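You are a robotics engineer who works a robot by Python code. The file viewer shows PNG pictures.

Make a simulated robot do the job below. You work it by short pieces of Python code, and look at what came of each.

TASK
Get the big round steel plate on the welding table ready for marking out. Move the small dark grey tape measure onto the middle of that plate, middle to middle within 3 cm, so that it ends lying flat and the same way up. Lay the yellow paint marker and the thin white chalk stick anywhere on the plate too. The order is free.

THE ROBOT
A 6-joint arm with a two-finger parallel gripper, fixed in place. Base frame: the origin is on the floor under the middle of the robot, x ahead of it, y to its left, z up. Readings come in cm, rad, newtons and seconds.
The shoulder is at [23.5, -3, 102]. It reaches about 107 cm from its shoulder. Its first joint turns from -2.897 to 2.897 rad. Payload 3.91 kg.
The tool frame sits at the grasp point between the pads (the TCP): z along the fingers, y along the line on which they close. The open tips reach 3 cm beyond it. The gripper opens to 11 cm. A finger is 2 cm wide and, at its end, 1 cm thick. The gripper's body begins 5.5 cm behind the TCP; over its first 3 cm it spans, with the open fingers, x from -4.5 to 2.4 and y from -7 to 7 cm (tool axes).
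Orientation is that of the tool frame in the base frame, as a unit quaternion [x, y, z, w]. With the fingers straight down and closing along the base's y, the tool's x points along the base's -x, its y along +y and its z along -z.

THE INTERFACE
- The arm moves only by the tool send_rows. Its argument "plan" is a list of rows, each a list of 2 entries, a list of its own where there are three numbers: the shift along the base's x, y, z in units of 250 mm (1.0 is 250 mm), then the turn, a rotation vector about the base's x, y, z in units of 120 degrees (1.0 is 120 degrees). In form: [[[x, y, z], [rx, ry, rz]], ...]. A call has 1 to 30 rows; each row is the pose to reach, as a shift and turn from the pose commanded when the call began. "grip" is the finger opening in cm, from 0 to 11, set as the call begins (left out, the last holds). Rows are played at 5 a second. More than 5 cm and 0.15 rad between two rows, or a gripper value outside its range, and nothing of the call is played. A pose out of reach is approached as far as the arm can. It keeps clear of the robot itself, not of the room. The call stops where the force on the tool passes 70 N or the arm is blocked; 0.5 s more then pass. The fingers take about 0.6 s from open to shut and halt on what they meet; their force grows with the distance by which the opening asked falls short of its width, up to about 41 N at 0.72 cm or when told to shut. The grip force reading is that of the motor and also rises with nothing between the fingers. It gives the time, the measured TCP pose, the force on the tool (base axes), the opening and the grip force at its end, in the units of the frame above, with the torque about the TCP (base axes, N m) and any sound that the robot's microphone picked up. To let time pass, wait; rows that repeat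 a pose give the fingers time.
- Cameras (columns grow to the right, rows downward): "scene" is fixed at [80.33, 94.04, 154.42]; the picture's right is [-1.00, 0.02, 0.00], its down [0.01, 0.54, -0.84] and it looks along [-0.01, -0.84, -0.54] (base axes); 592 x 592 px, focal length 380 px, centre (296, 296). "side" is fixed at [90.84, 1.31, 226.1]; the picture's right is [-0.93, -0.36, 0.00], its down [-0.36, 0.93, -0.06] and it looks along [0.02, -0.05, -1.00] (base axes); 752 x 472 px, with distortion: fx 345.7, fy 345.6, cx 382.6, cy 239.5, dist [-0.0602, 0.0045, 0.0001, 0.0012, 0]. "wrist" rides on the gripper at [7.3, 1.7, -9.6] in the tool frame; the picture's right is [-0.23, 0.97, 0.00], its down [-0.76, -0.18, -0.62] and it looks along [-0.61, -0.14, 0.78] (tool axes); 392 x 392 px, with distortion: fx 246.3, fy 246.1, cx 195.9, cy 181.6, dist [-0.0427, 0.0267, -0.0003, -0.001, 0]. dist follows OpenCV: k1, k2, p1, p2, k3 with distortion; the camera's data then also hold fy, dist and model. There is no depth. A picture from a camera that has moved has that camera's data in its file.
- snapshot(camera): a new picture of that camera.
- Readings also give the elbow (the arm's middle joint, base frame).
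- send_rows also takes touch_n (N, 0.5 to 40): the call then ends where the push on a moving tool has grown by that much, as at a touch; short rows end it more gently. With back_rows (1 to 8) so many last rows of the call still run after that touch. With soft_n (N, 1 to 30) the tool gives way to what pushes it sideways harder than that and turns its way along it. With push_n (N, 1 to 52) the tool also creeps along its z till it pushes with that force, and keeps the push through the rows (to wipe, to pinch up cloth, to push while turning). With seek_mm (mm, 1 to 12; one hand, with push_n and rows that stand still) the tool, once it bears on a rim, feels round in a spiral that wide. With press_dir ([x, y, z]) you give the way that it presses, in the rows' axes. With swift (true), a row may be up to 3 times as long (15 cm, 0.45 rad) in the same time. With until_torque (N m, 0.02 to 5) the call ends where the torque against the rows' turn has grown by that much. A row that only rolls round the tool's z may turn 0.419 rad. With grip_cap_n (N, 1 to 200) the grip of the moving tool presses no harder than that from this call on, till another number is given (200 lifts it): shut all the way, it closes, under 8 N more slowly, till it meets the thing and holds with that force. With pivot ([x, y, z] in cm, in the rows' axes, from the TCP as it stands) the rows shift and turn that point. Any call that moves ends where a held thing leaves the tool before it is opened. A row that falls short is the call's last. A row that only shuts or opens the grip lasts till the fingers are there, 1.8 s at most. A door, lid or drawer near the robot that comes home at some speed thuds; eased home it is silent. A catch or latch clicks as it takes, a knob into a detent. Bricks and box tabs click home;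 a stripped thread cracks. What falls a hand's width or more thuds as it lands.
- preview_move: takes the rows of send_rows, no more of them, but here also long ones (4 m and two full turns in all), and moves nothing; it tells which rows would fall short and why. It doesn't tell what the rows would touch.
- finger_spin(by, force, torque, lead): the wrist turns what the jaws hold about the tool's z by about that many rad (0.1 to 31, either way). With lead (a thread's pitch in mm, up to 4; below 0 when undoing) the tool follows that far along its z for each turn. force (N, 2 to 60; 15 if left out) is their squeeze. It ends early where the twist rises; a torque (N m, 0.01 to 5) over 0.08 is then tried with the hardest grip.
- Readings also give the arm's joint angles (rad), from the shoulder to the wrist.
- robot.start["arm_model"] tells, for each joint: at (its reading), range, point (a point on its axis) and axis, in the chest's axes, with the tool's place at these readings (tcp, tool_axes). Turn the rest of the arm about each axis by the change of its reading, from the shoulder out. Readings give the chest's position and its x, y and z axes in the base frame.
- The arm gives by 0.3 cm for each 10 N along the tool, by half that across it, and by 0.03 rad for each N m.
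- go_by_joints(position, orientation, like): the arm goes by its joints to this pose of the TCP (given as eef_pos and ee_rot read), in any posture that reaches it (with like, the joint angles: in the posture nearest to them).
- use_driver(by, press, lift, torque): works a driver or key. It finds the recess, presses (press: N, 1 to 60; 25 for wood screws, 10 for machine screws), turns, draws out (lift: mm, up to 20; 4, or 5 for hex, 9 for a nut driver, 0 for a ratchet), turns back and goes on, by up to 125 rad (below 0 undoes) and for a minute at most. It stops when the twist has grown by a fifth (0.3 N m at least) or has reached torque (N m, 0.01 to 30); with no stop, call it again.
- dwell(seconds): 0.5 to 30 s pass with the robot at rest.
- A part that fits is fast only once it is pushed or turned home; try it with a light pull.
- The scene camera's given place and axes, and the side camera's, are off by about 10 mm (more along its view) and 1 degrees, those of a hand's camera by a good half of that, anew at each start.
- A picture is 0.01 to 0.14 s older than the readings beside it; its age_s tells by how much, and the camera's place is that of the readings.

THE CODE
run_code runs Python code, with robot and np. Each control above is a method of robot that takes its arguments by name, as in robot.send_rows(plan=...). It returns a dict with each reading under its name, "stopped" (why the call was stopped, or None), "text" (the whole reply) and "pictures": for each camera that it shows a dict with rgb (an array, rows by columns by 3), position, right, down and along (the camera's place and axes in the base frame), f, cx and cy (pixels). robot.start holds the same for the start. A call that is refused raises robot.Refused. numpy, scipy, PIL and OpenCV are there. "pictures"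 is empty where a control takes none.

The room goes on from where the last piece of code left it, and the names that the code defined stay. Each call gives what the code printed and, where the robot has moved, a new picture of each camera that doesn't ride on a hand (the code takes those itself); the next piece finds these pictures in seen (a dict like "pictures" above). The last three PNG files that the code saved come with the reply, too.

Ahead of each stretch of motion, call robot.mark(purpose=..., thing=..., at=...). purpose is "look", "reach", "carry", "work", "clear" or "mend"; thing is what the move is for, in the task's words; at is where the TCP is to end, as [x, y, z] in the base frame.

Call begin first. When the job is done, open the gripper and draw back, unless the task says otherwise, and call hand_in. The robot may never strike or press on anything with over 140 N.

Request:
begin()

```text
The code runs in /workdir/runs/start0.
time_s: 0.0
eef_pos: [42.17, 15.11, 117.87]
ee_rot: [0.0, 1.0, 0.0, 0.001]
force: [-0.1, 1.3, -0.3]
moment: [0.01, 0.01, 0.03]
finger_gap: 11.0
grip_force: 0.1
joint angles: [-0.77, -0.506, 0.0, 2.248, -0.002, 1.396, 0.77]
elbow: [11.25, -14.98, 141.37]
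chest position: [23.56, 0.01, 101.93]
chest axes: [[1.0, 0.0, -0.0001], [0.0, 1.0, 0.0], [0.0001, 0.0, 1.0]]
at 0 s; pictures: scene, side
```

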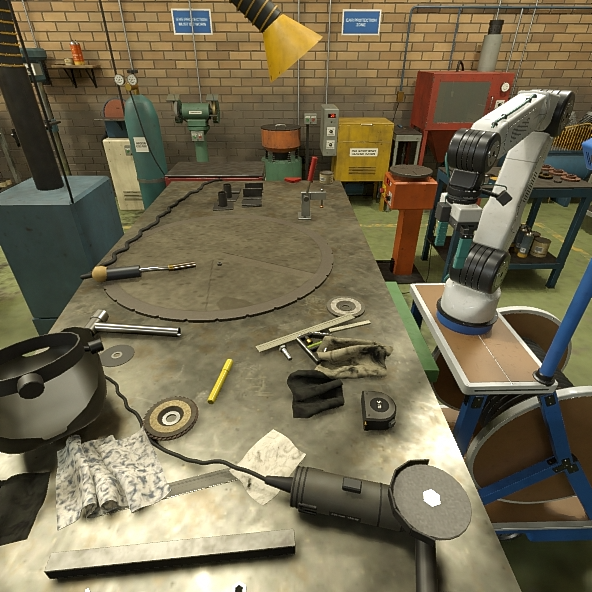

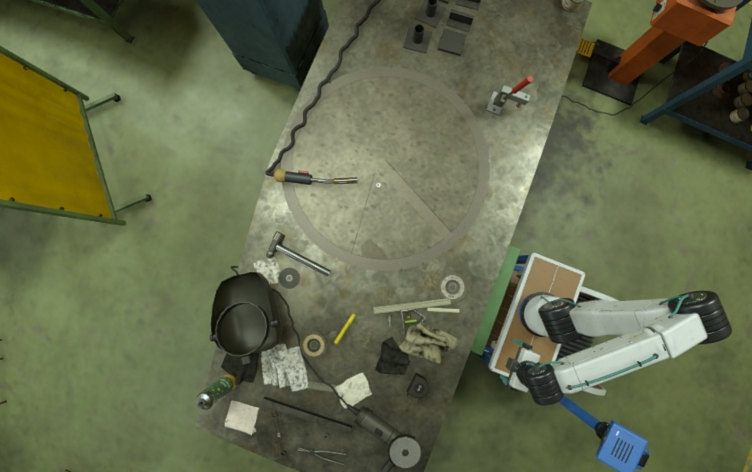

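```python
from PIL import Image
import cv2
print(robot.start.keys())
print(robot.start['arm_model'])
for k,p in robot.start['pictures'].items():
    print(k,{a:(b if a!='rgb' else b.shape) for a,b in p.items()})
def crop(p,x0,y0,x1,y1,s,name):
    im=Image.fromarray(p['rgb']).crop((x0,y0,x1,y1)).resize(((x1-x0)*s,(y1-y0)*s),Image.BICUBIC); im.save(name)
P=robot.start['pictures']
crop(P['scene'],190,280,430,450,5,'a.png')
crop(P['side'],320,260,480,420,7,'b.png')
crop(P['side'],260,50,510,290,4,'c.png')
```

```text
dict_keys(['stopped', 'text', 'time_s', 'eef_pos', 'ee_rot', 'force', 'moment', 'finger_gap', 'grip_force', 'joint angles', 'elbow', 'chest position', 'chest axes', 'pictures', 'arm_model'])
{'at': [-0.77004, -0.50597, 0.0, 2.24851, -0.00122, 1.39714, 0.76986], 'range': [[-2.86234, 2.86234], [-1.46608, 2.05949], [0.0, 0.0], [0.03491, 2.56563], [-2.86234, 2.86234], [-2.00713, 2.00713], [-3.00197, 3.00197]], 'point': [[-0.01, -3.0, -14.99], [-0.01, -3.0, 0.01], [-4.5, -7.35, 11.29], [-12.37, -14.98, 39.63], [-2.13, -5.05, 41.35], [18.55, 15.0, 36.36], [18.57, 15.0, 29.36]], 'axis': [[0.0001, 0.0, -1.0], [-0.6961, 0.7179, -0.0001], [0.0, 0.0, 0.0], [-0.6961, 0.7179, -0.0001], [0.7074, 0.6858, -0.171], [-0.6963, 0.7178, -0.0013], [0.0023, 0.0004, -1.0]], 'slides': [False, False, False, False, False, False, False], 'tcp': [18.6, 15.01, 15.86], 'tool_axes': [[-1.0, -0.0004, -0.0023], [-0.0004, 1.0, 0.0004], [0.0023, 0.0004, -1.0]]}
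scene {'position': array([ 80.33,  94.04, 154.42]), 'right': array([-0.9999,  0.0172,  0.    ]), 'down': array([ 0.0093,  0.5413, -0.8408]), 'along': array([-0.0144, -0.8407, -0.5414]), 'f': 379.6, 'cx': 296.0, 'cy': 296.0, 'age_s': 0.094, 'rgb': (592, 592, 3)}
wrist {'position': array([ 34.85,  16.68, 127.44]), 'right': array([0.2258, 0.9741, 0.0021]), 'down': array([ 0.7601, -0.1776,  0.6251]), 'along': array([ 0.6093, -0.1397, -0.7806]), 'f': 246.3, 'cx': 195.9, 'cy': 181.6, 'fy': 246.1, 'dist': array([-0.0427,  0.0267, -0.0003, -0.001 ,  0.    ]), 'model': 'radial', 'age_s': 0.025, 'rgb': (392, 392, 3)}
side {'position': array([ 90.84,   1.31, 226.1 ]), 'right': array([-0.9327, -0.3607,  0.    ]), 'down': array([-0.3602,  0.9312, -0.0565]), 'along': array([ 0.0204, -0.0527, -0.9984]), 'f': 345.7, 'cx': 382.6, 'cy': 239.5, 'fy': 345.6, 'dist': array([-0.0602,  0.0045,  0.0001,  0.0012,  0.    ]), 'model': 'radial', 'age_s': 0.095, 'rgb': (472, 752, 3)}
at 0 s; pictures: a.png, b.png, c.png
```

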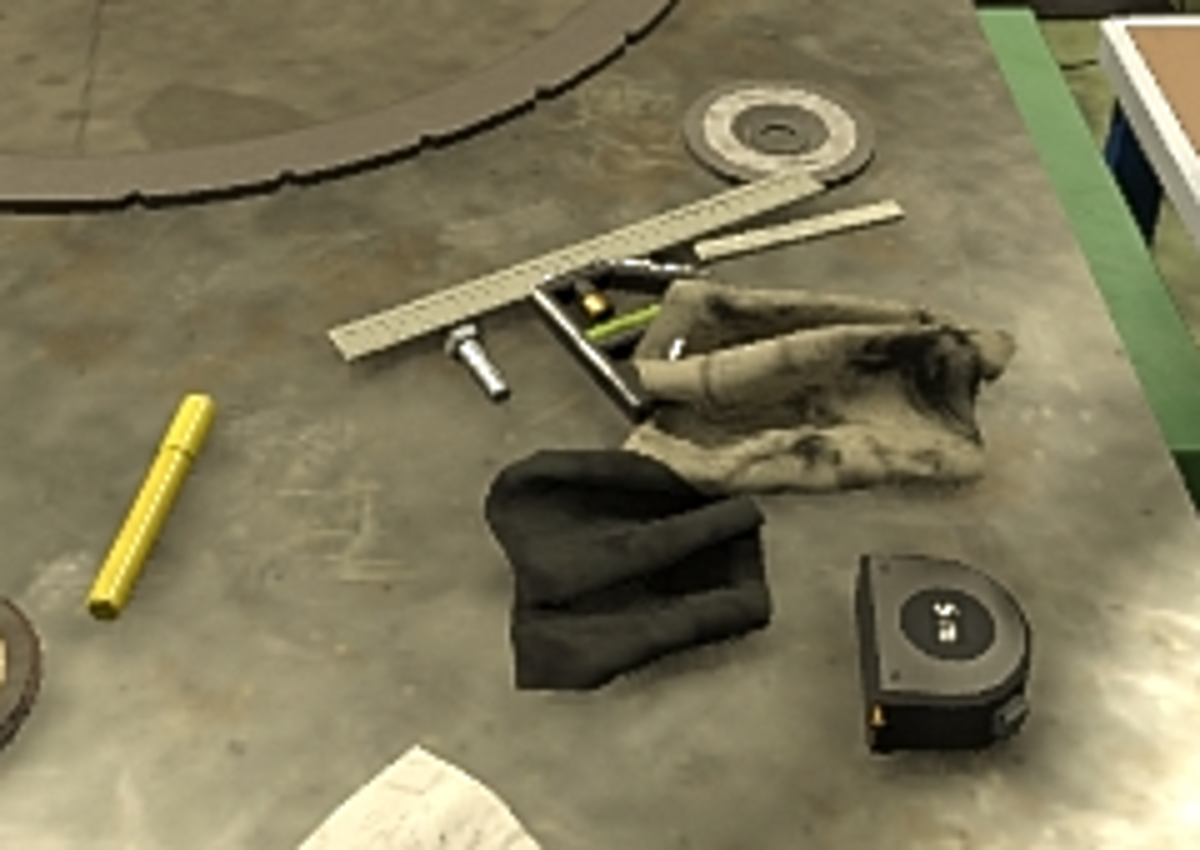

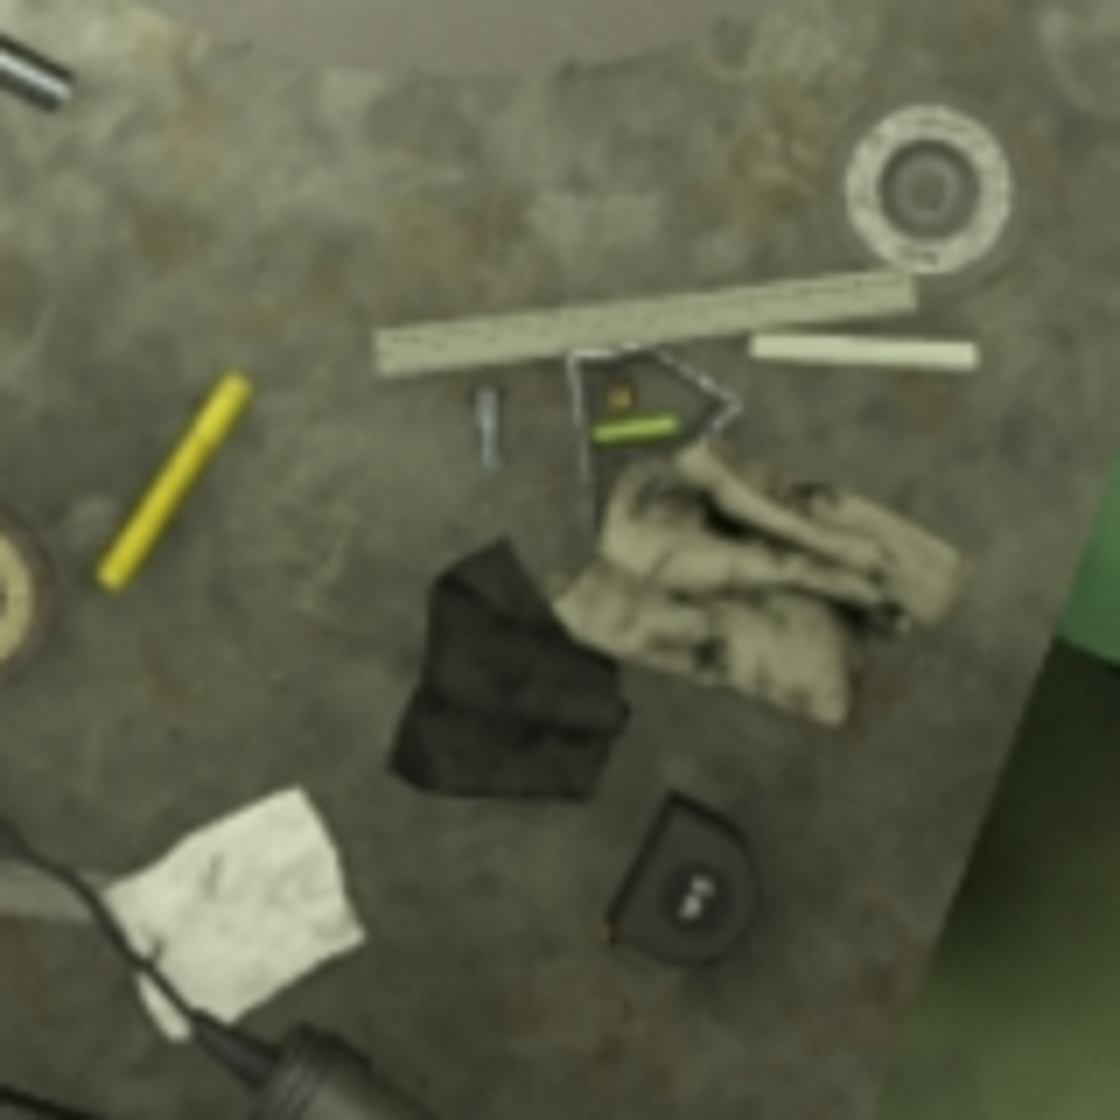

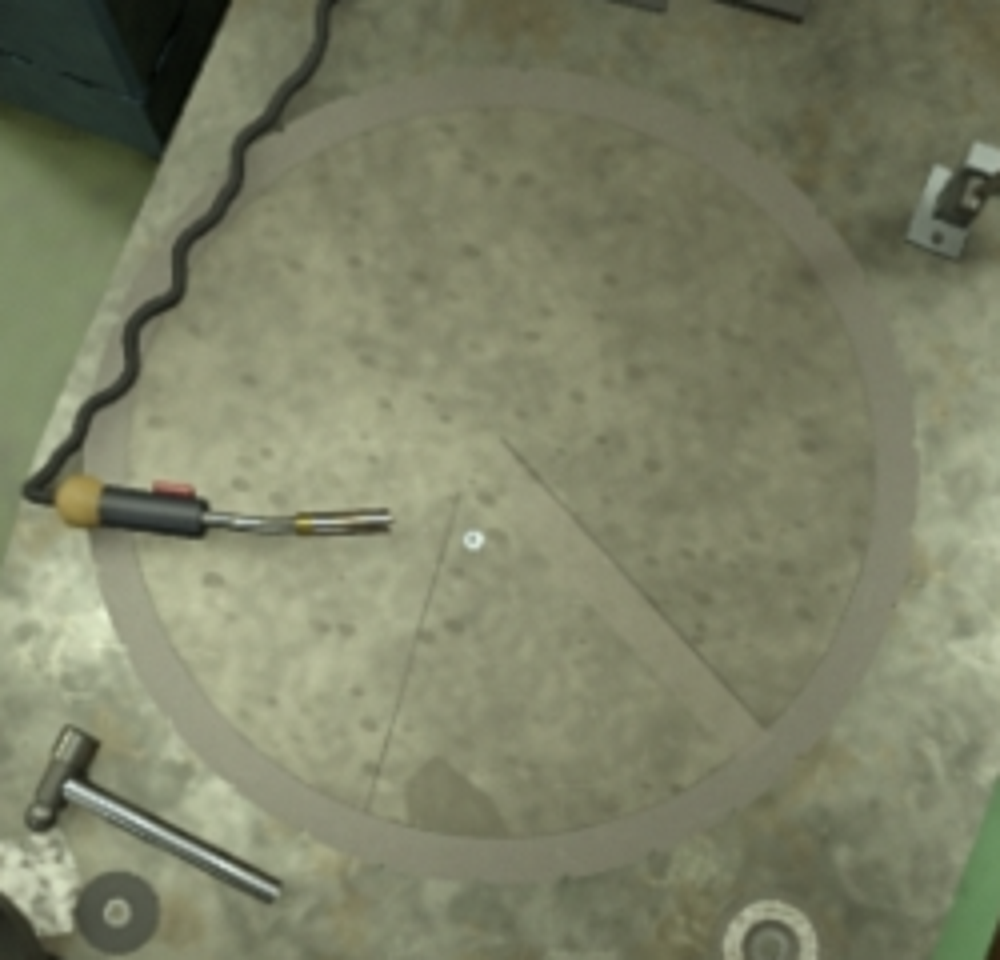

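```python
def ray(p,u,v):
    K=np.array([[p['f'],0,p['cx']],[0,p.get('fy',p['f']),p['cy']],[0,0,1.]])
    d=np.array(p.get('dist',np.zeros(5)),float)
    x,y=cv2.undistortPoints(np.array([[[u,v]]],float),K,d)[0,0]
    r=np.array(p['right'])*x+np.array(p['down'])*y+np.array(p['along'])
    return np.array(p['position'],float),r/np.linalg.norm(r)
def onz(p,u,v,z):
    o,r=ray(p,u,v); return o+r*(z-o[2])/r[2]
def proj(p,X):
    X=np.atleast_2d(np.array(X,float))-np.array(p['position'])
    c=np.stack([X@p['right'],X@p['down'],X@p['along']],1)
    K=np.array([[p['f'],0,p['cx']],[0,p.get('fy',p['f']),p['cy']],[0,0,1.]])
    d=np.array(p.get('dist',np.zeros(5)),float)
    return cv2.projectPoints(c,np.zeros(3),np.zeros(3),K,d)[0].reshape(-1,2)
def tri(*obs):
    A=np.zeros((3,3));b=np.zeros(3);rs=[]
    for p,u,v in obs:
        o,r=ray(p,u,v);M=np.eye(3)-np.outer(r,r);A+=M;b+=M@o;rs.append((o,M))
    X=np.linalg.solve(A,b)
    return X,[round(float(np.linalg.norm(M@(X-o))),2) for o,M in rs]
np.set_printoptions(precision=2,suppress=True)
sc,sd=P['scene'],P['side']
A=lambda x,y:(sc,190+x/5-.5,280+y/5-.5)
B=lambda x,y:(sd,320+x/7-.5,260+y/7-.5)
C=lambda x,y:(sd,260+x/4-.5,50+y/4-.5)
pairs={'tape label':(A(945,622),B(697,897)),'tape corner':(A(868,556),B(675,797)),
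'chalkL':(A(697,250),B(752,346)),'chalkR':(A(900,208),B(977,356)),
'rulerL':(A(339,346),B(378,354)),'rulerR':(A(815,178),B(914,289)),
'disc':(A(778,130),B(928,188)),'markT':(A(201,400),B(238,378)),'markB':(A(104,605),B(109,585)),
'brass':(A(594,303),B(620,397)),'paper':(A(417,746),B(298,788)),
'washer':((sc,219,264),C(473,540))}
for k,v in pairs.items(): print(k,*tri(*v))
crop(P['wrist'],0,0,392,392,2,'a.png')
crop(sc,70,190,350,340,4,'b.png')
```

```text
tape label [61.65 41.41 94.48] [1.04, 1.04]
tape corner [64.26 37.09 93.68] [0.78, 0.78]
chalkL [69.02 13.09 91.64] [1.08, 1.08]
chalkR [57.22  9.09 91.39] [1.16, 1.16]
rulerL [87.9  21.02 91.89] [0.88, 0.88]
rulerR [61.8  6.9 91.9] [1.06, 1.06]
disc [63.07  1.45 91.51] [1.17, 1.17]
markT [94.43 25.03 92.  ] [0.7, 0.7]
markB [96.86 38.1  92.35] [0.64, 0.64]
brass [74.85 18.28 92.29] [1.03, 1.03]
paper [83.3  44.84 91.56] [0.77, 0.77]
washer [104.33 -25.19  91.42] [1.12, 1.12]
at 0 s; pictures: a.png, b.png
```

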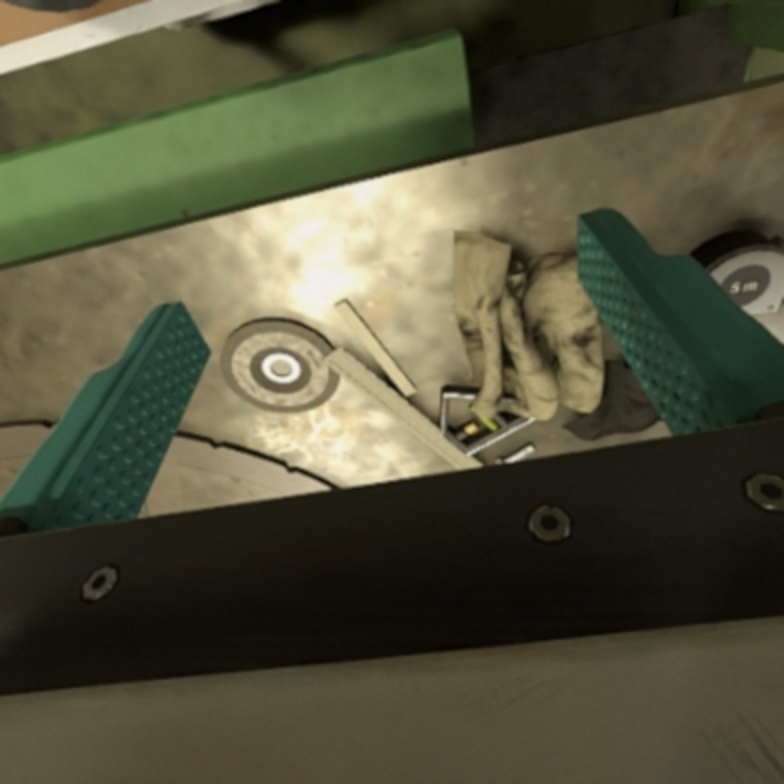

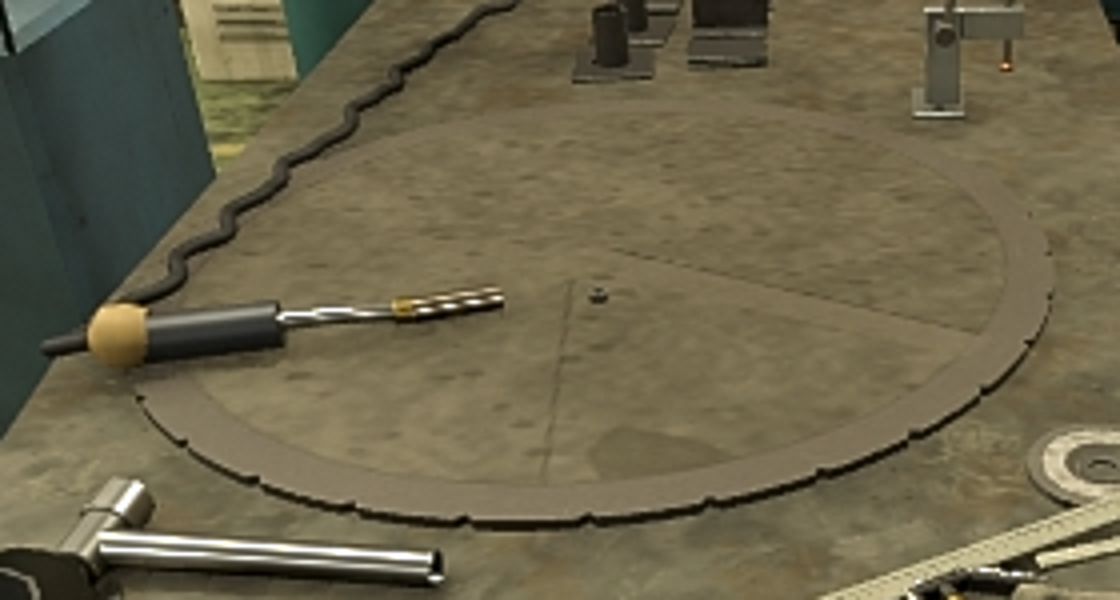

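```python
wr=P['wrist']
crop(wr,90,90,392,260,4,'a.png')
crop(sc,410,150,530,340,6,'b.png')
crop(sd,480,270,620,420,7,'c.png')
```

```text
at 0 s; pictures: a.png, b.png, c.png
```

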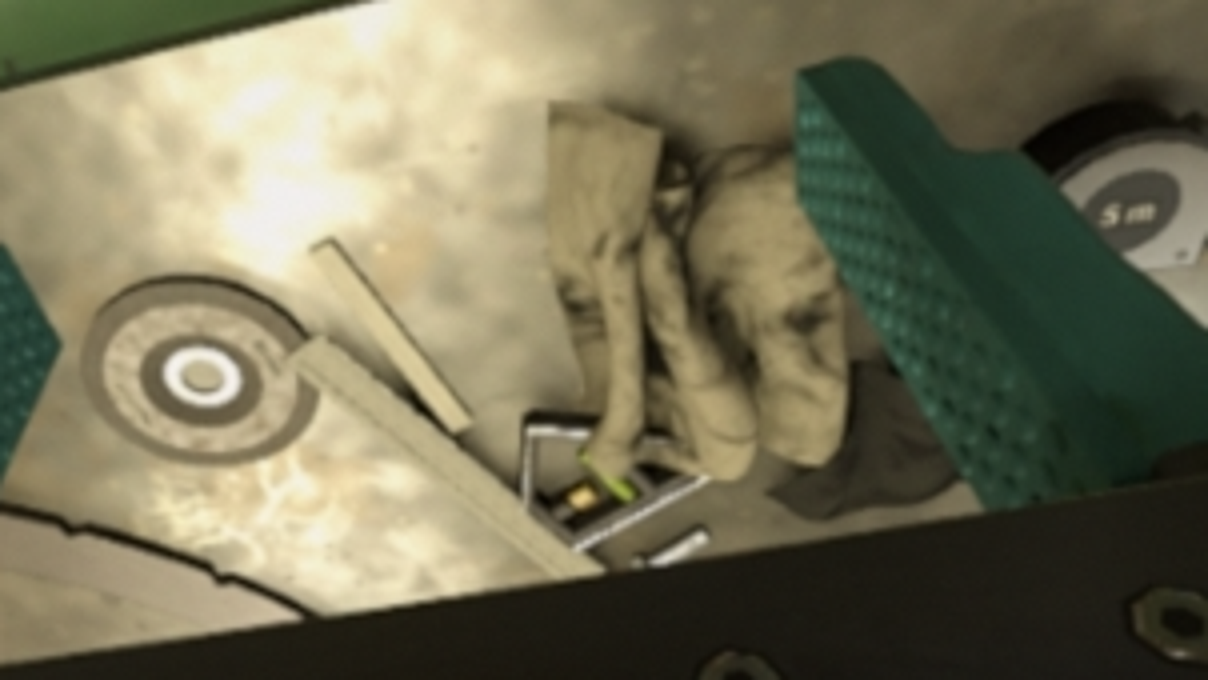

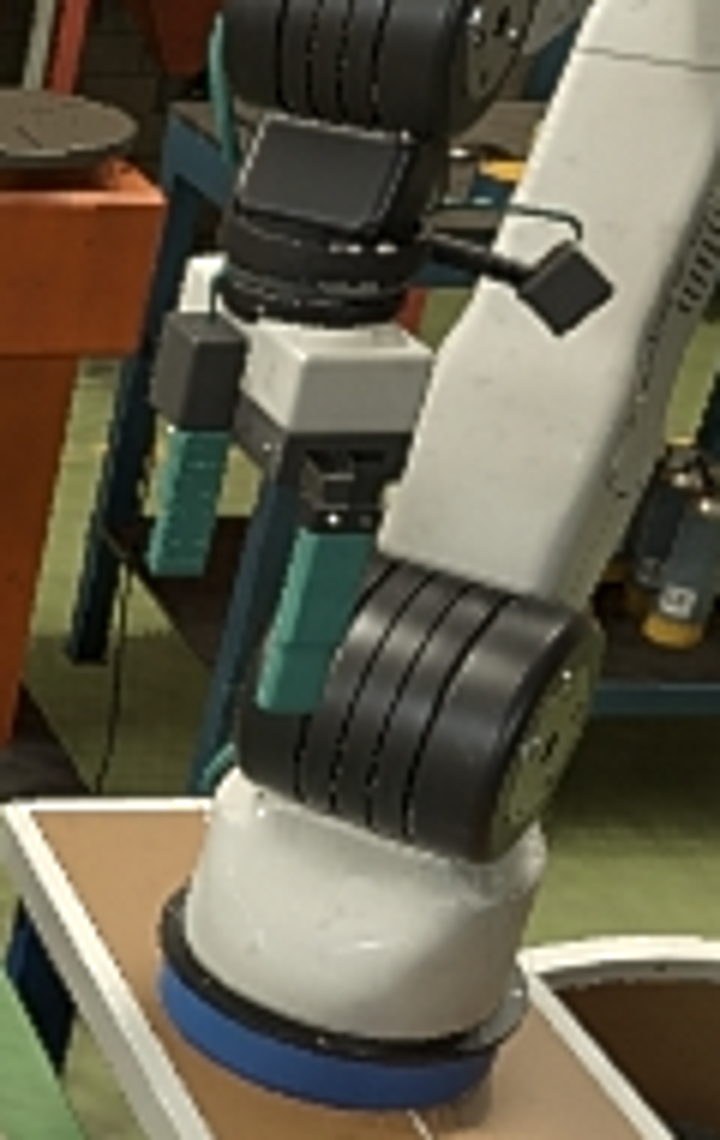

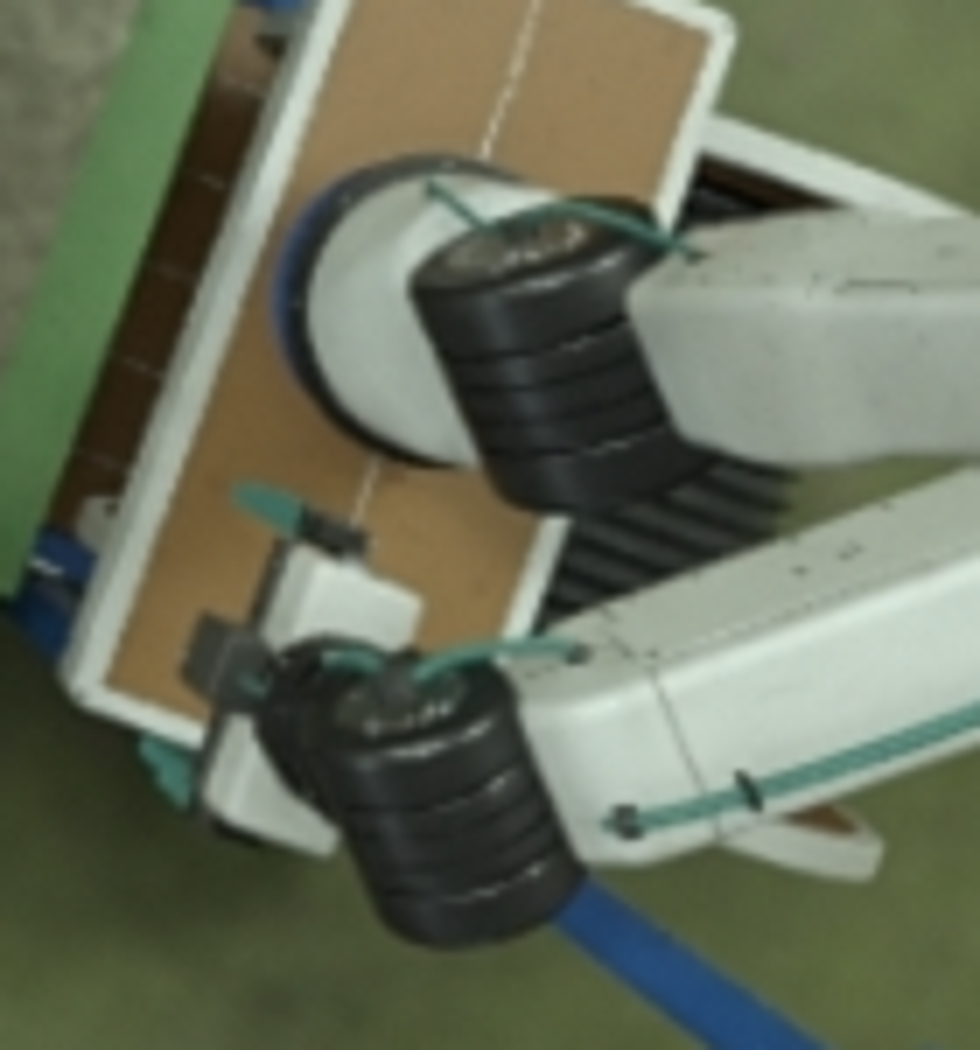

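```python
from scipy.spatial.transform import Rotation as Rot
from scipy.optimize import least_squares
st=robot.start
def toolpt(r,q): return np.array(r['eef_pos'])+Rot.from_quat(r['ee_rot']).apply(q)
for q in ([1,5.5,3],[-1,5.5,3],[1,-5.5,3],[-1,-5.5,3],[0,6.5,3],[0,-5.5,3]):
    X=toolpt(st,q); print(q,(proj(wr,X)[0]+.5)*2,(proj(sc,X)[0]+.5-[410,150])*6,(proj(sd,X)[0]+.5-[480,270])*7)
sc['cam']='scene';sd['cam']='side';wr['cam']='wrist'
def corr(p,e):
    M=np.stack([p['right'],p['down'],p['along']],1)
    q=dict(p);q['position']=np.array(p['position'])+M@e[:3]
    M2=M@Rot.from_rotvec(np.radians(e[3:6])).as_matrix()
    q['right'],q['down'],q['along']=M2.T
    return q
W=lambda x,y:(wr,90+x/4-.5,90+y/4-.5)
W2=lambda x,y:(wr,x/2-.5,y/2-.5)
A2=lambda x,y:(sc,70+x/4-.5,190+y/4-.5)
A3=lambda x,y:(sc,410+x/6-.5,150+y/6-.5)
B3=lambda x,y:(sd,480+x/7-.5,270+y/7-.5)
pts={k:list(v) for k,v in pairs.items()}
pts['tape label'].append(W(1128,212));pts['chalkL'].append(W(459,424));pts['chalkR'].append(W(320,249));pts['rulerR'].append(W(305,348));pts['disc'].append(W(203,375));pts['brass'].append(W(581,496))
pts['washer']=[A2(598,295),C(473,540)]
pts['l1']=[A2(573,281),C(458,494)];pts['l2']=[A2(543,483),C(369,810)];pts['l3']=[A2(978,332),C(768,729)];pts['l4']=[A2(612,250),C(503,439)]
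pts['torch']=[A2(503,297),C(390,519)];pts['ball']=[A2(119,335),C(80,501)];pts['ham']=[A2(437,567),C(276,893)]
hts={'chalkL':(0.5,.2),'chalkR':(0.5,.2),'disc':(0.3,.3),'paper':(0.2,.3),'markT':(0.8,.3),'markB':(0.8,.3),'l1':(.8,.3),'l2':(.8,.3),'l3':(.8,.3),'l4':(.8,.3)}
known=[(toolpt(st,[0,-5.5,3]),A3(173,574),1.),(toolpt(st,[0,6.5,3]),A3(286,711),1.),(toolpt(st,[0,-6,3]),B3(246,490),1.5)]
def BA(pts,hts,known,zprior=None,verbose=True):
    names=list(pts);cams=['scene','side','wrist']
    x0=np.concatenate([np.zeros(18),[91]]+[tri(*pts[n])[0] for n in names])
    def res(x,show=False):
        E={c:x[6*i:6*i+6] for i,c in enumerate(cams)};r=[];cache={}
        def cp(p):
            if id(p) not in cache: cache[id(p)]=corr(p,E[p['cam']])
            return cache[id(p)]
        for c in cams: r+=list(E[c]/(np.array([.8,.8,1.3,.8,.8,.8])*(.55 if c=='wrist' else 1)))
        for i,n in enumerate(names):
            X=x[19+3*i:22+3*i];rr=[]
            for p,u,v in pts[n]: rr+=list((proj(cp(p),X)[0]-[u,v])/(1. if p['cam']=='wrist' else .5))
            if n in hts: rr.append((X[2]-x[18]-hts[n][0])/hts[n][1])
            if show: print(n,X,np.array(rr))
            r+=rr
        for X,(p,u,v),s in known:
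            rr=(proj(cp(p),X)[0]-[u,v])/s; r+=list(rr)
            if show: print('known',p['cam'],rr)
        if zprior: r.append((x[18]-zprior[0])/zprior[1])
        return np.array(r)
    s=least_squares(res,x0,loss='soft_l1',f_scale=1.5)
    if verbose: res(s.x,True)
    cov=np.linalg.inv(s.jac.T@s.jac);sg=np.sqrt(np.diag(cov))
    print('table',s.x[18],sg[18]);print(s.x[:18].reshape(3,6));print('sd first pt',sg[19:22])
    return {c:s.x[6*i:6*i+6] for i,c in enumerate(cams)},s.x[18],{n:s.x[19+3*i:22+3*i] for i,n in enumerate(names)}
E,ZT,XP=BA(pts,hts,known)
```

```text
[1, 5.5, 3] [587.23 224.85] [349.84 692.45] [182.57 710.73]
[-1, 5.5, 3] [586.49 288.33] [295.79 692.79] [142.28 695.56]
[1, -5.5, 3] [209.32 304.21] [242.65 565.12] [266.36 484.9 ]
[-1, -5.5, 3] [237.06 355.78] [193.95 565.39] [226.23 469.62]
[0, 6.5, 3] [623.31 250.74] [333.48 705.61] [154.74 723.69]
[0, -5.5, 3] [223.71 331.  ] [218.31 565.25] [246.3  477.27]
tape label [60.8  40.32 93.13] [ 0.61  0.03 -0.72  0.14 -0.45  0.38]
tape corner [63.29 35.84 92.33] [-0.71  0.11  1.41  0.47]
chalkL [68.14 11.44 90.53] [ 0.39  0.13  0.2  -0.83  0.8   0.48 -0.14]
chalkR [56.27  7.64 90.56] [-0.29 -0.6  -0.34 -0.01  0.22 -0.98  0.  ]
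rulerL [87.37 19.49 90.86] [ 0.06 -0.   -0.09 -0.02]
rulerR [60.91  5.48 91.16] [-0.67 -0.44  0.01  0.51 -0.14 -0.82]
disc [62.09 -0.15 90.53] [ 0.35  0.73 -0.12 -0.2  -0.32  0.51  0.56]
markT [93.97 23.5  90.9 ] [-0.4   0.09  0.69  0.06  0.15]
markB [96.53 36.68 90.98] [-0.17  0.17  0.4  -0.15  0.41]
brass [74.11 16.7  91.15] [ 0.47  0.2  -0.15 -0.67  0.42  0.42]
paper [82.8  43.61 90.1 ] [ 0.06 -0.19 -0.22  0.24 -0.53]
washer [103.73 -26.96  91.4 ] [ 0.24 -0.01 -0.27 -0.06]
l1 [106.74 -30.89  90.84] [-0.35 -0.04  0.37  0.1  -0.08]
l2 [103.66   1.64  90.76] [ 0.59 -0.21 -0.93 -0.01 -0.33]
l3 [ 70.06 -20.06  91.04] [ 0.94  0.3  -0.89 -0.56  0.61]
l4 [104.37 -37.79  90.69] [-1.57 -0.39  1.48  0.46 -0.57]
torch [111.98 -25.89  91.83] [-0.27  0.01  0.31  0.05]
ball [140.99 -16.23  93.64] [ 0.48  0.03 -0.65 -0.03]
ham [108.91  12.38  91.32] [-0.03  0.    0.05  0.01]
known scene [ 0.01 -0.03]
known scene [-0.15  0.18]
known side [0.07 0.85]
table 90.05759725976608 0.43870355494228797
[[ 0.62  0.31 -0.31  0.37  0.57  0.07]
 [ 0.16 -0.24 -0.04  0.57  0.01 -0.1 ]
 [ 0.37  0.07  0.22 -0.2   0.16  0.24]]
sd first pt [0.31 0.42 0.42]
at 0 s; pictures: none, as the robot has not moved
```

```python
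def cc(p,cam=None): 
    cam=cam or p['cam']; q=corr(p,E[cam]); q['cam']=cam; return q
SC,SD,WR=cc(sc),cc(sd),cc(wr)
def circ(Q):
    Q=np.array(Q)[:,:2]; s=least_squares(lambda c:np.linalg.norm(Q-c[:2],axis=1)-c[2],[*Q.mean(0),30]); return s.x,s.fun
outer=[(500,67),(650,88),(780,172),(870,280),(918,470),(893,620),(800,762),(650,858),(500,882),(330,843),(200,757),(110,620),(86,450),(380,88)]
inner=[(500,106),(680,145),(820,275),(876,480),(830,650),(768,729),(620,818),(500,838),(369,812),(230,722),(150,595),(130,440),(330,152)]
for L in (outer,inner): print(circ([onz(SD,*C(*q)[1:],90.8) for q in L]))
osc=[(140,397),(255,478),(465,517),(590,515),(820,470),(985,388),(1053,280),(1020,195),(880,122),(650,98),(430,133)]
print(circ([onz(SC,*A2(*q)[1:],90.8) for q in osc]))
def ortho(p,cx,cy,z,h=8,s=40):
    # picture: right = +x, up = +y
    n=int(2*h*s);g=(np.arange(n)+.5)/s-h
    X,Y=np.meshgrid(cx+g,cy-g)
    uv=proj(p,np.stack([X.ravel(),Y.ravel(),np.full(X.size,z)],1)).reshape(n,n,2).astype(np.float32)
    im=cv2.remap(p['rgb'],uv[...,0],uv[...,1],cv2.INTER_CUBIC)
    im=(255*(im/255.)**.75).astype(np.uint8)
    for x in range(int(np.ceil(cx-h)),int(cx+h)+1):
        for y in range(int(np.ceil(cy-h)),int(cy+h)+1):
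            cv2.circle(im,(int((x-cx+h)*s),int((cy-y+h)*s)),2 if x%2==0 and y%2==0 else 1,(255,0,0),-1)
        if x%2==0: cv2.putText(im,str(x),(int((x-cx+h)*s)-8,12),0,.4,(0,255,255))
    for y in range(int(np.ceil(cy-h)),int(cy+h)+1):
        if y%2==0: cv2.putText(im,str(y),(0,int((cy-y+h)*s)+4),0,.4,(0,255,255))
    return im
Image.fromarray(np.hstack([ortho(p,61,40,93.3,7,35) for p in (SC,SD,WR)])).save('a.png')
Image.fromarray(np.hstack([ortho(p,62,10,90.55,10,25) for p in (SC,SD,WR)])).save('b.png')
Image.fromarray(np.hstack([ortho(p,95,30,90.9,12,25) for p in (SC,SD)])).save('c.png')
```

```text
(array([103.89, -35.55,  41.86]), array([-0.05,  0.5 , -0.18,  0.06, -0.18,  0.05,  0.07,  0.13, -0.09,
       -0.3 ,  0.08,  0.25,  0.01, -0.36]))
(array([103.83, -35.65,  37.49]), array([-0.04,  0.38,  0.09, -0.14,  0.01, -0.07, -0.1 ,  0.08, -0.07,
        0.07,  0.14,  0.09, -0.44]))
(array([103.65, -35.84,  41.9 ]), array([ 0.52,  0.43,  0.15, -0.01, -0.34, -0.39, -0.51,  0.12,  0.97,
        0.66, -1.6 ]))
at 0 s; pictures: a.png, b.png, c.png
```

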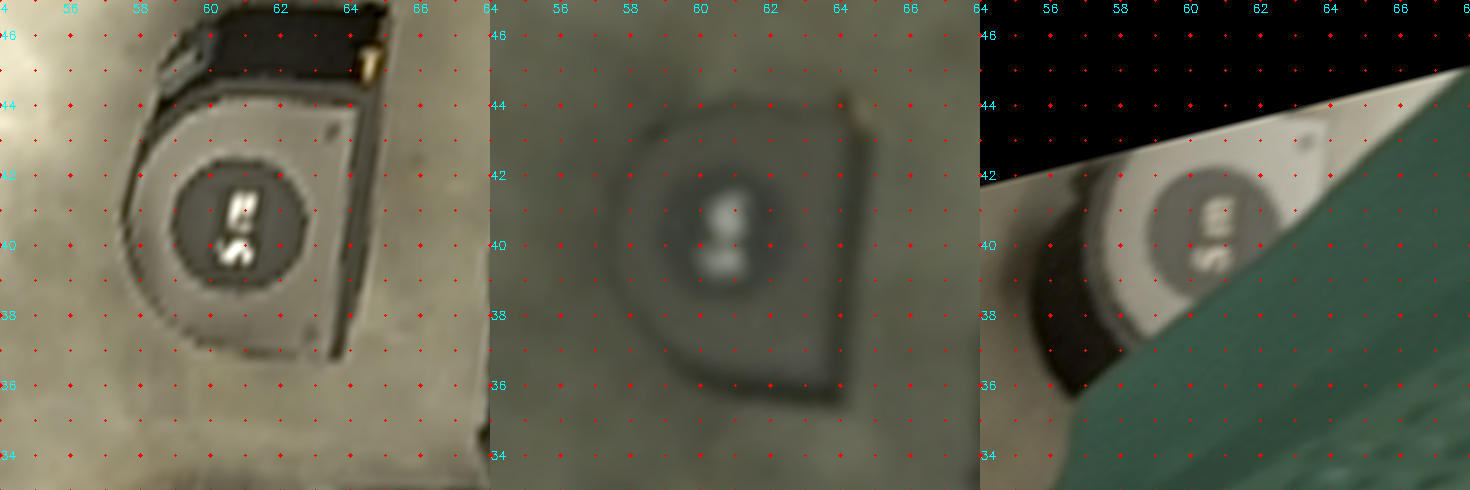

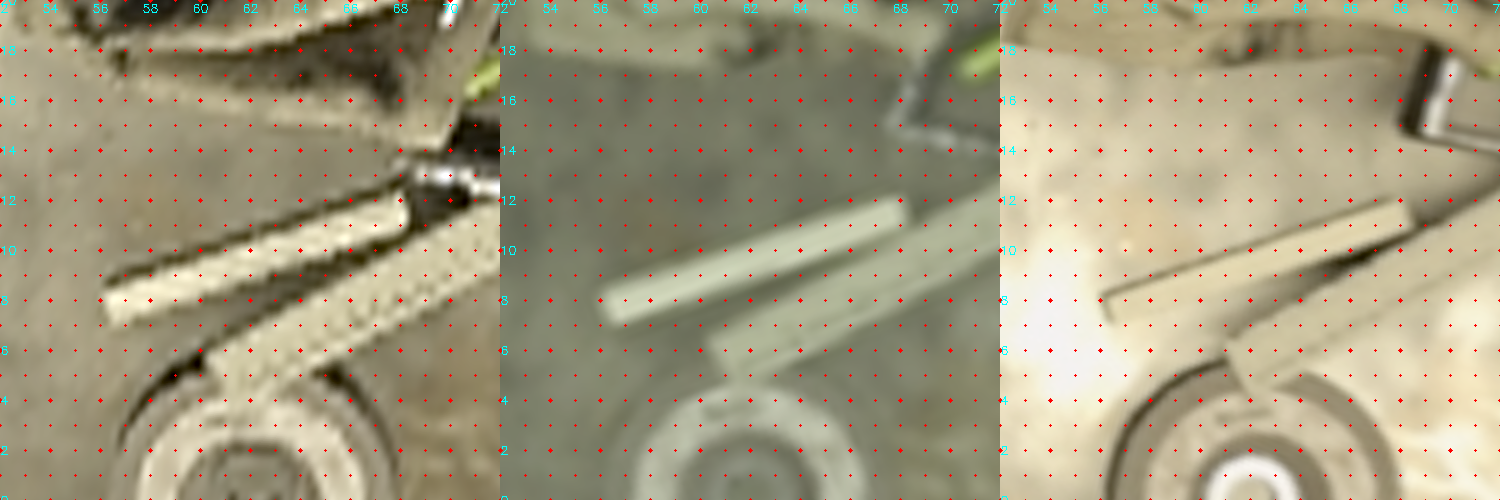

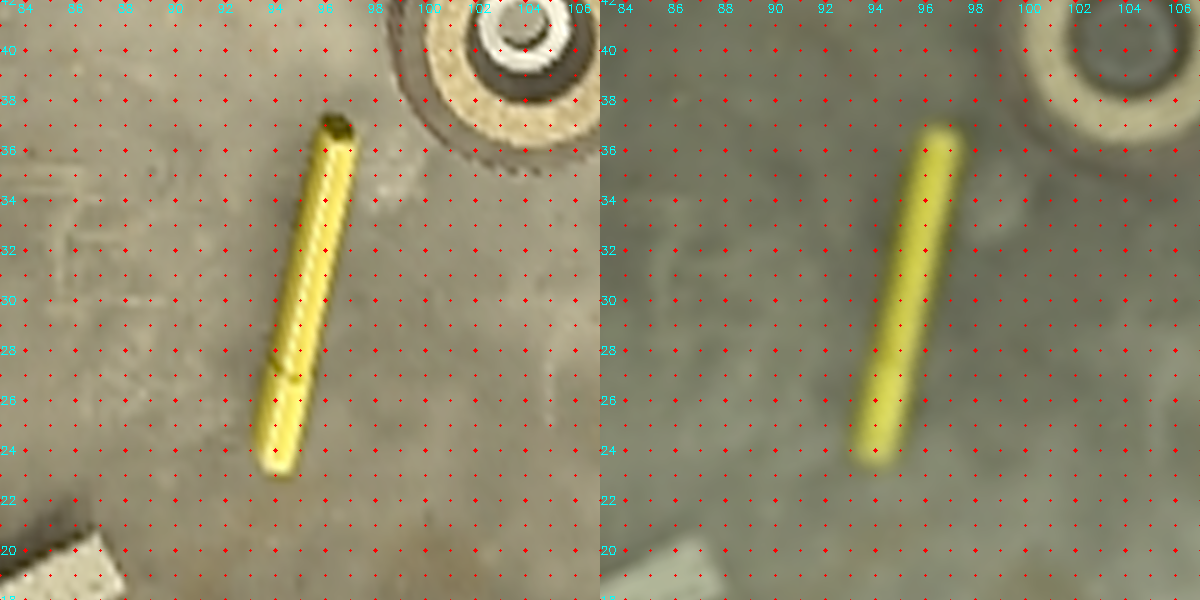

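```python
from scipy.spatial.transform import Slerp
R0=Rot.from_quat([0,1,0,0])
def ori(yaw,lean=0): return Rot.from_euler('z',yaw,degrees=True)*Rot.from_euler('y',-lean,degrees=True)*R0
cmd={'p':np.array(st['eef_pos'],float),'R':Rot.from_quat(st['ee_rot'])}
def path(wps,R1=None,step=4.0,rs=(0,1),blend=6,nmin=3):
    V=[cmd['p']]+[np.array(w,float) for w in wps];D=[V[0]]
    for i in range(1,len(V)-1):
        a,b,c=V[i-1:i+2];la,lc=np.linalg.norm(a-b),np.linalg.norm(c-b)
        p0=b+(a-b)*min(blend/la,.5);p2=b+(c-b)*min(blend/lc,.5)
        D+=[(1-t)**2*p0+2*t*(1-t)*b+t*t*p2 for t in np.linspace(0,1,15)]
    D=np.array(D+[V[-1]]);s=np.r_[0,np.cumsum(np.linalg.norm(np.diff(D,axis=0),axis=1))];L=s[-1]
    R1=cmd['R'] if R1 is None else R1
    rv=(R1*cmd['R'].inv()).as_rotvec()
    for n in range(nmin,31):
        k=np.arange(n)+.5;ramp=min(3,n/2);v=np.minimum(1,np.minimum(k+.2,n-k+.2)/ramp);u=np.cumsum(v)/v.sum()
        Q=np.stack([np.interp(u*L,s,D[:,j]) for j in range(3)],1)-cmd['p']
        w=np.clip((u-rs[0])/(rs[1]-rs[0]),0,1)
        if np.diff(np.r_[0,u]).max()*L<=step and np.diff(np.r_[0,w]).max()*np.linalg.norm(rv)<=.14: break
    return [[list(q/25),list(rv*x/np.radians(120))] for q,x in zip(Q,w)],V[-1],R1
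def go(wps,R1=None,step=4.0,rs=(0,1),blend=6,nmin=3,**kw):
    global last
    plan,p,R1=path(wps,R1,step,rs,blend,nmin)
    last=r=robot.send_rows(plan=plan,**kw)
    cmd['p']=np.array(r['eef_pos'],float) if r['stopped'] else p
    cmd['R']=R1
    print(len(plan),'rows');print(r['text']);return r
def grip(g,**kw):
    global last
    last=r=robot.send_rows(plan=[[[0,0,0],[0,0,0]]],grip=g,**kw);print(r['text']);return r
def pv(L):
    print(robot.preview_move(plan=[[list((np.array(p)-cmd['p'])/25),list((R*cmd['R'].inv()).as_rotvec()/np.radians(120))] for p,R in L])['text'])
print(ori(-7,15).apply([0,0,1]))
pv([([58.5,40.6,102.5],ori(-7,15)),([60.8,40.3,93.8],ori(-7,15)),([60.8,40.3,106],ori(-7,15)),([103.8,-35.6,103],ori(-20,15)),([103.8,-35.6,94.5],ori(-20,15)),([101,-34.5,106],ori(-20,15)),([95.2,30,103],ori(79)),([95.2,30,93.3],ori(79)),([97,-12,102],ori(60)),([59.5,8.7,101],ori(18)),([59.5,8.7,93.1],ori(18))])
```

```text
[ 0.26 -0.03 -0.97]
every row is in reach
at 0 s; pictures: scene, side
```

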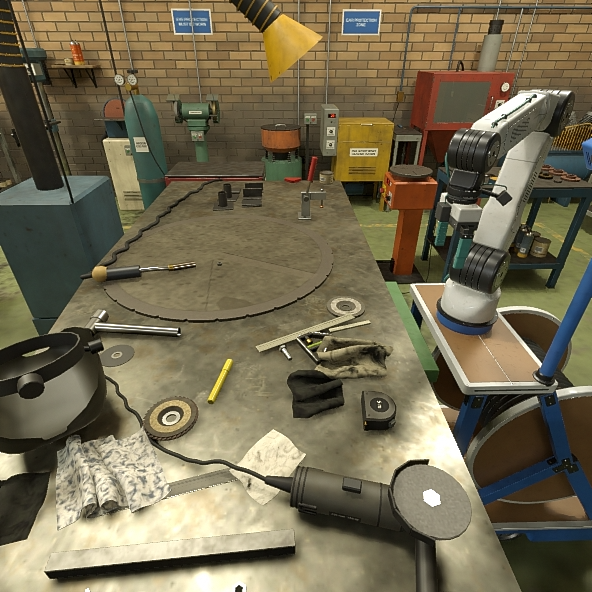

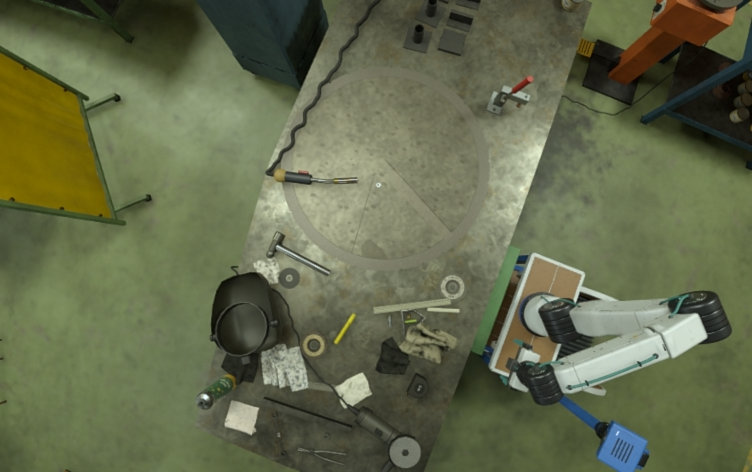

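```python
robot.mark(purpose='reach',thing='small dark grey tape measure',at=[60.8,40.3,93.8])
r=go([[57.2,38.5,108],[58.8,40.55,101.3]],ori(-7,15),rs=(0,.85))
def snap(c):
    p=robot.snapshot(camera=c)['pictures'][c];p['cam']=c;return p
w1=snap('wrist');s1=snap('scene');d1=snap('side');r1=r
crop(w1,0,0,392,392,3,'a.png')
Image.fromarray(ortho(cc(w1),61,40,93.3,7,50)).save('b.png')
crop(s1,330,290,450,450,6,'c.png')
```

```text
12 rows
time_s: 3.0
eef_pos: [58.61, 40.51, 101.21]
ee_rot: [0.059, 0.99, -0.008, 0.131]
force: [0.4, -0.3, 0.5]
moment: [0.03, 0.01, 0.02]
finger_gap: 11.0
grip_force: 0.1
joint angles: [-0.976, 0.274, 0.0, 1.906, -0.309, 0.86, 1.286]
elbow: [32.29, 10.1, 142.48]
joints allow a turn about the tool's z of: [1.745, -4.189]
chest position: [23.56, 0.02, 101.93]
chest axes: [[1.0, 0.0, -0.0001], [0.0, 1.0, -0.0001], [0.0001, 0.0001, 1.0]]
at 3 s; pictures: scene, side, a.png, b.png, c.png
```

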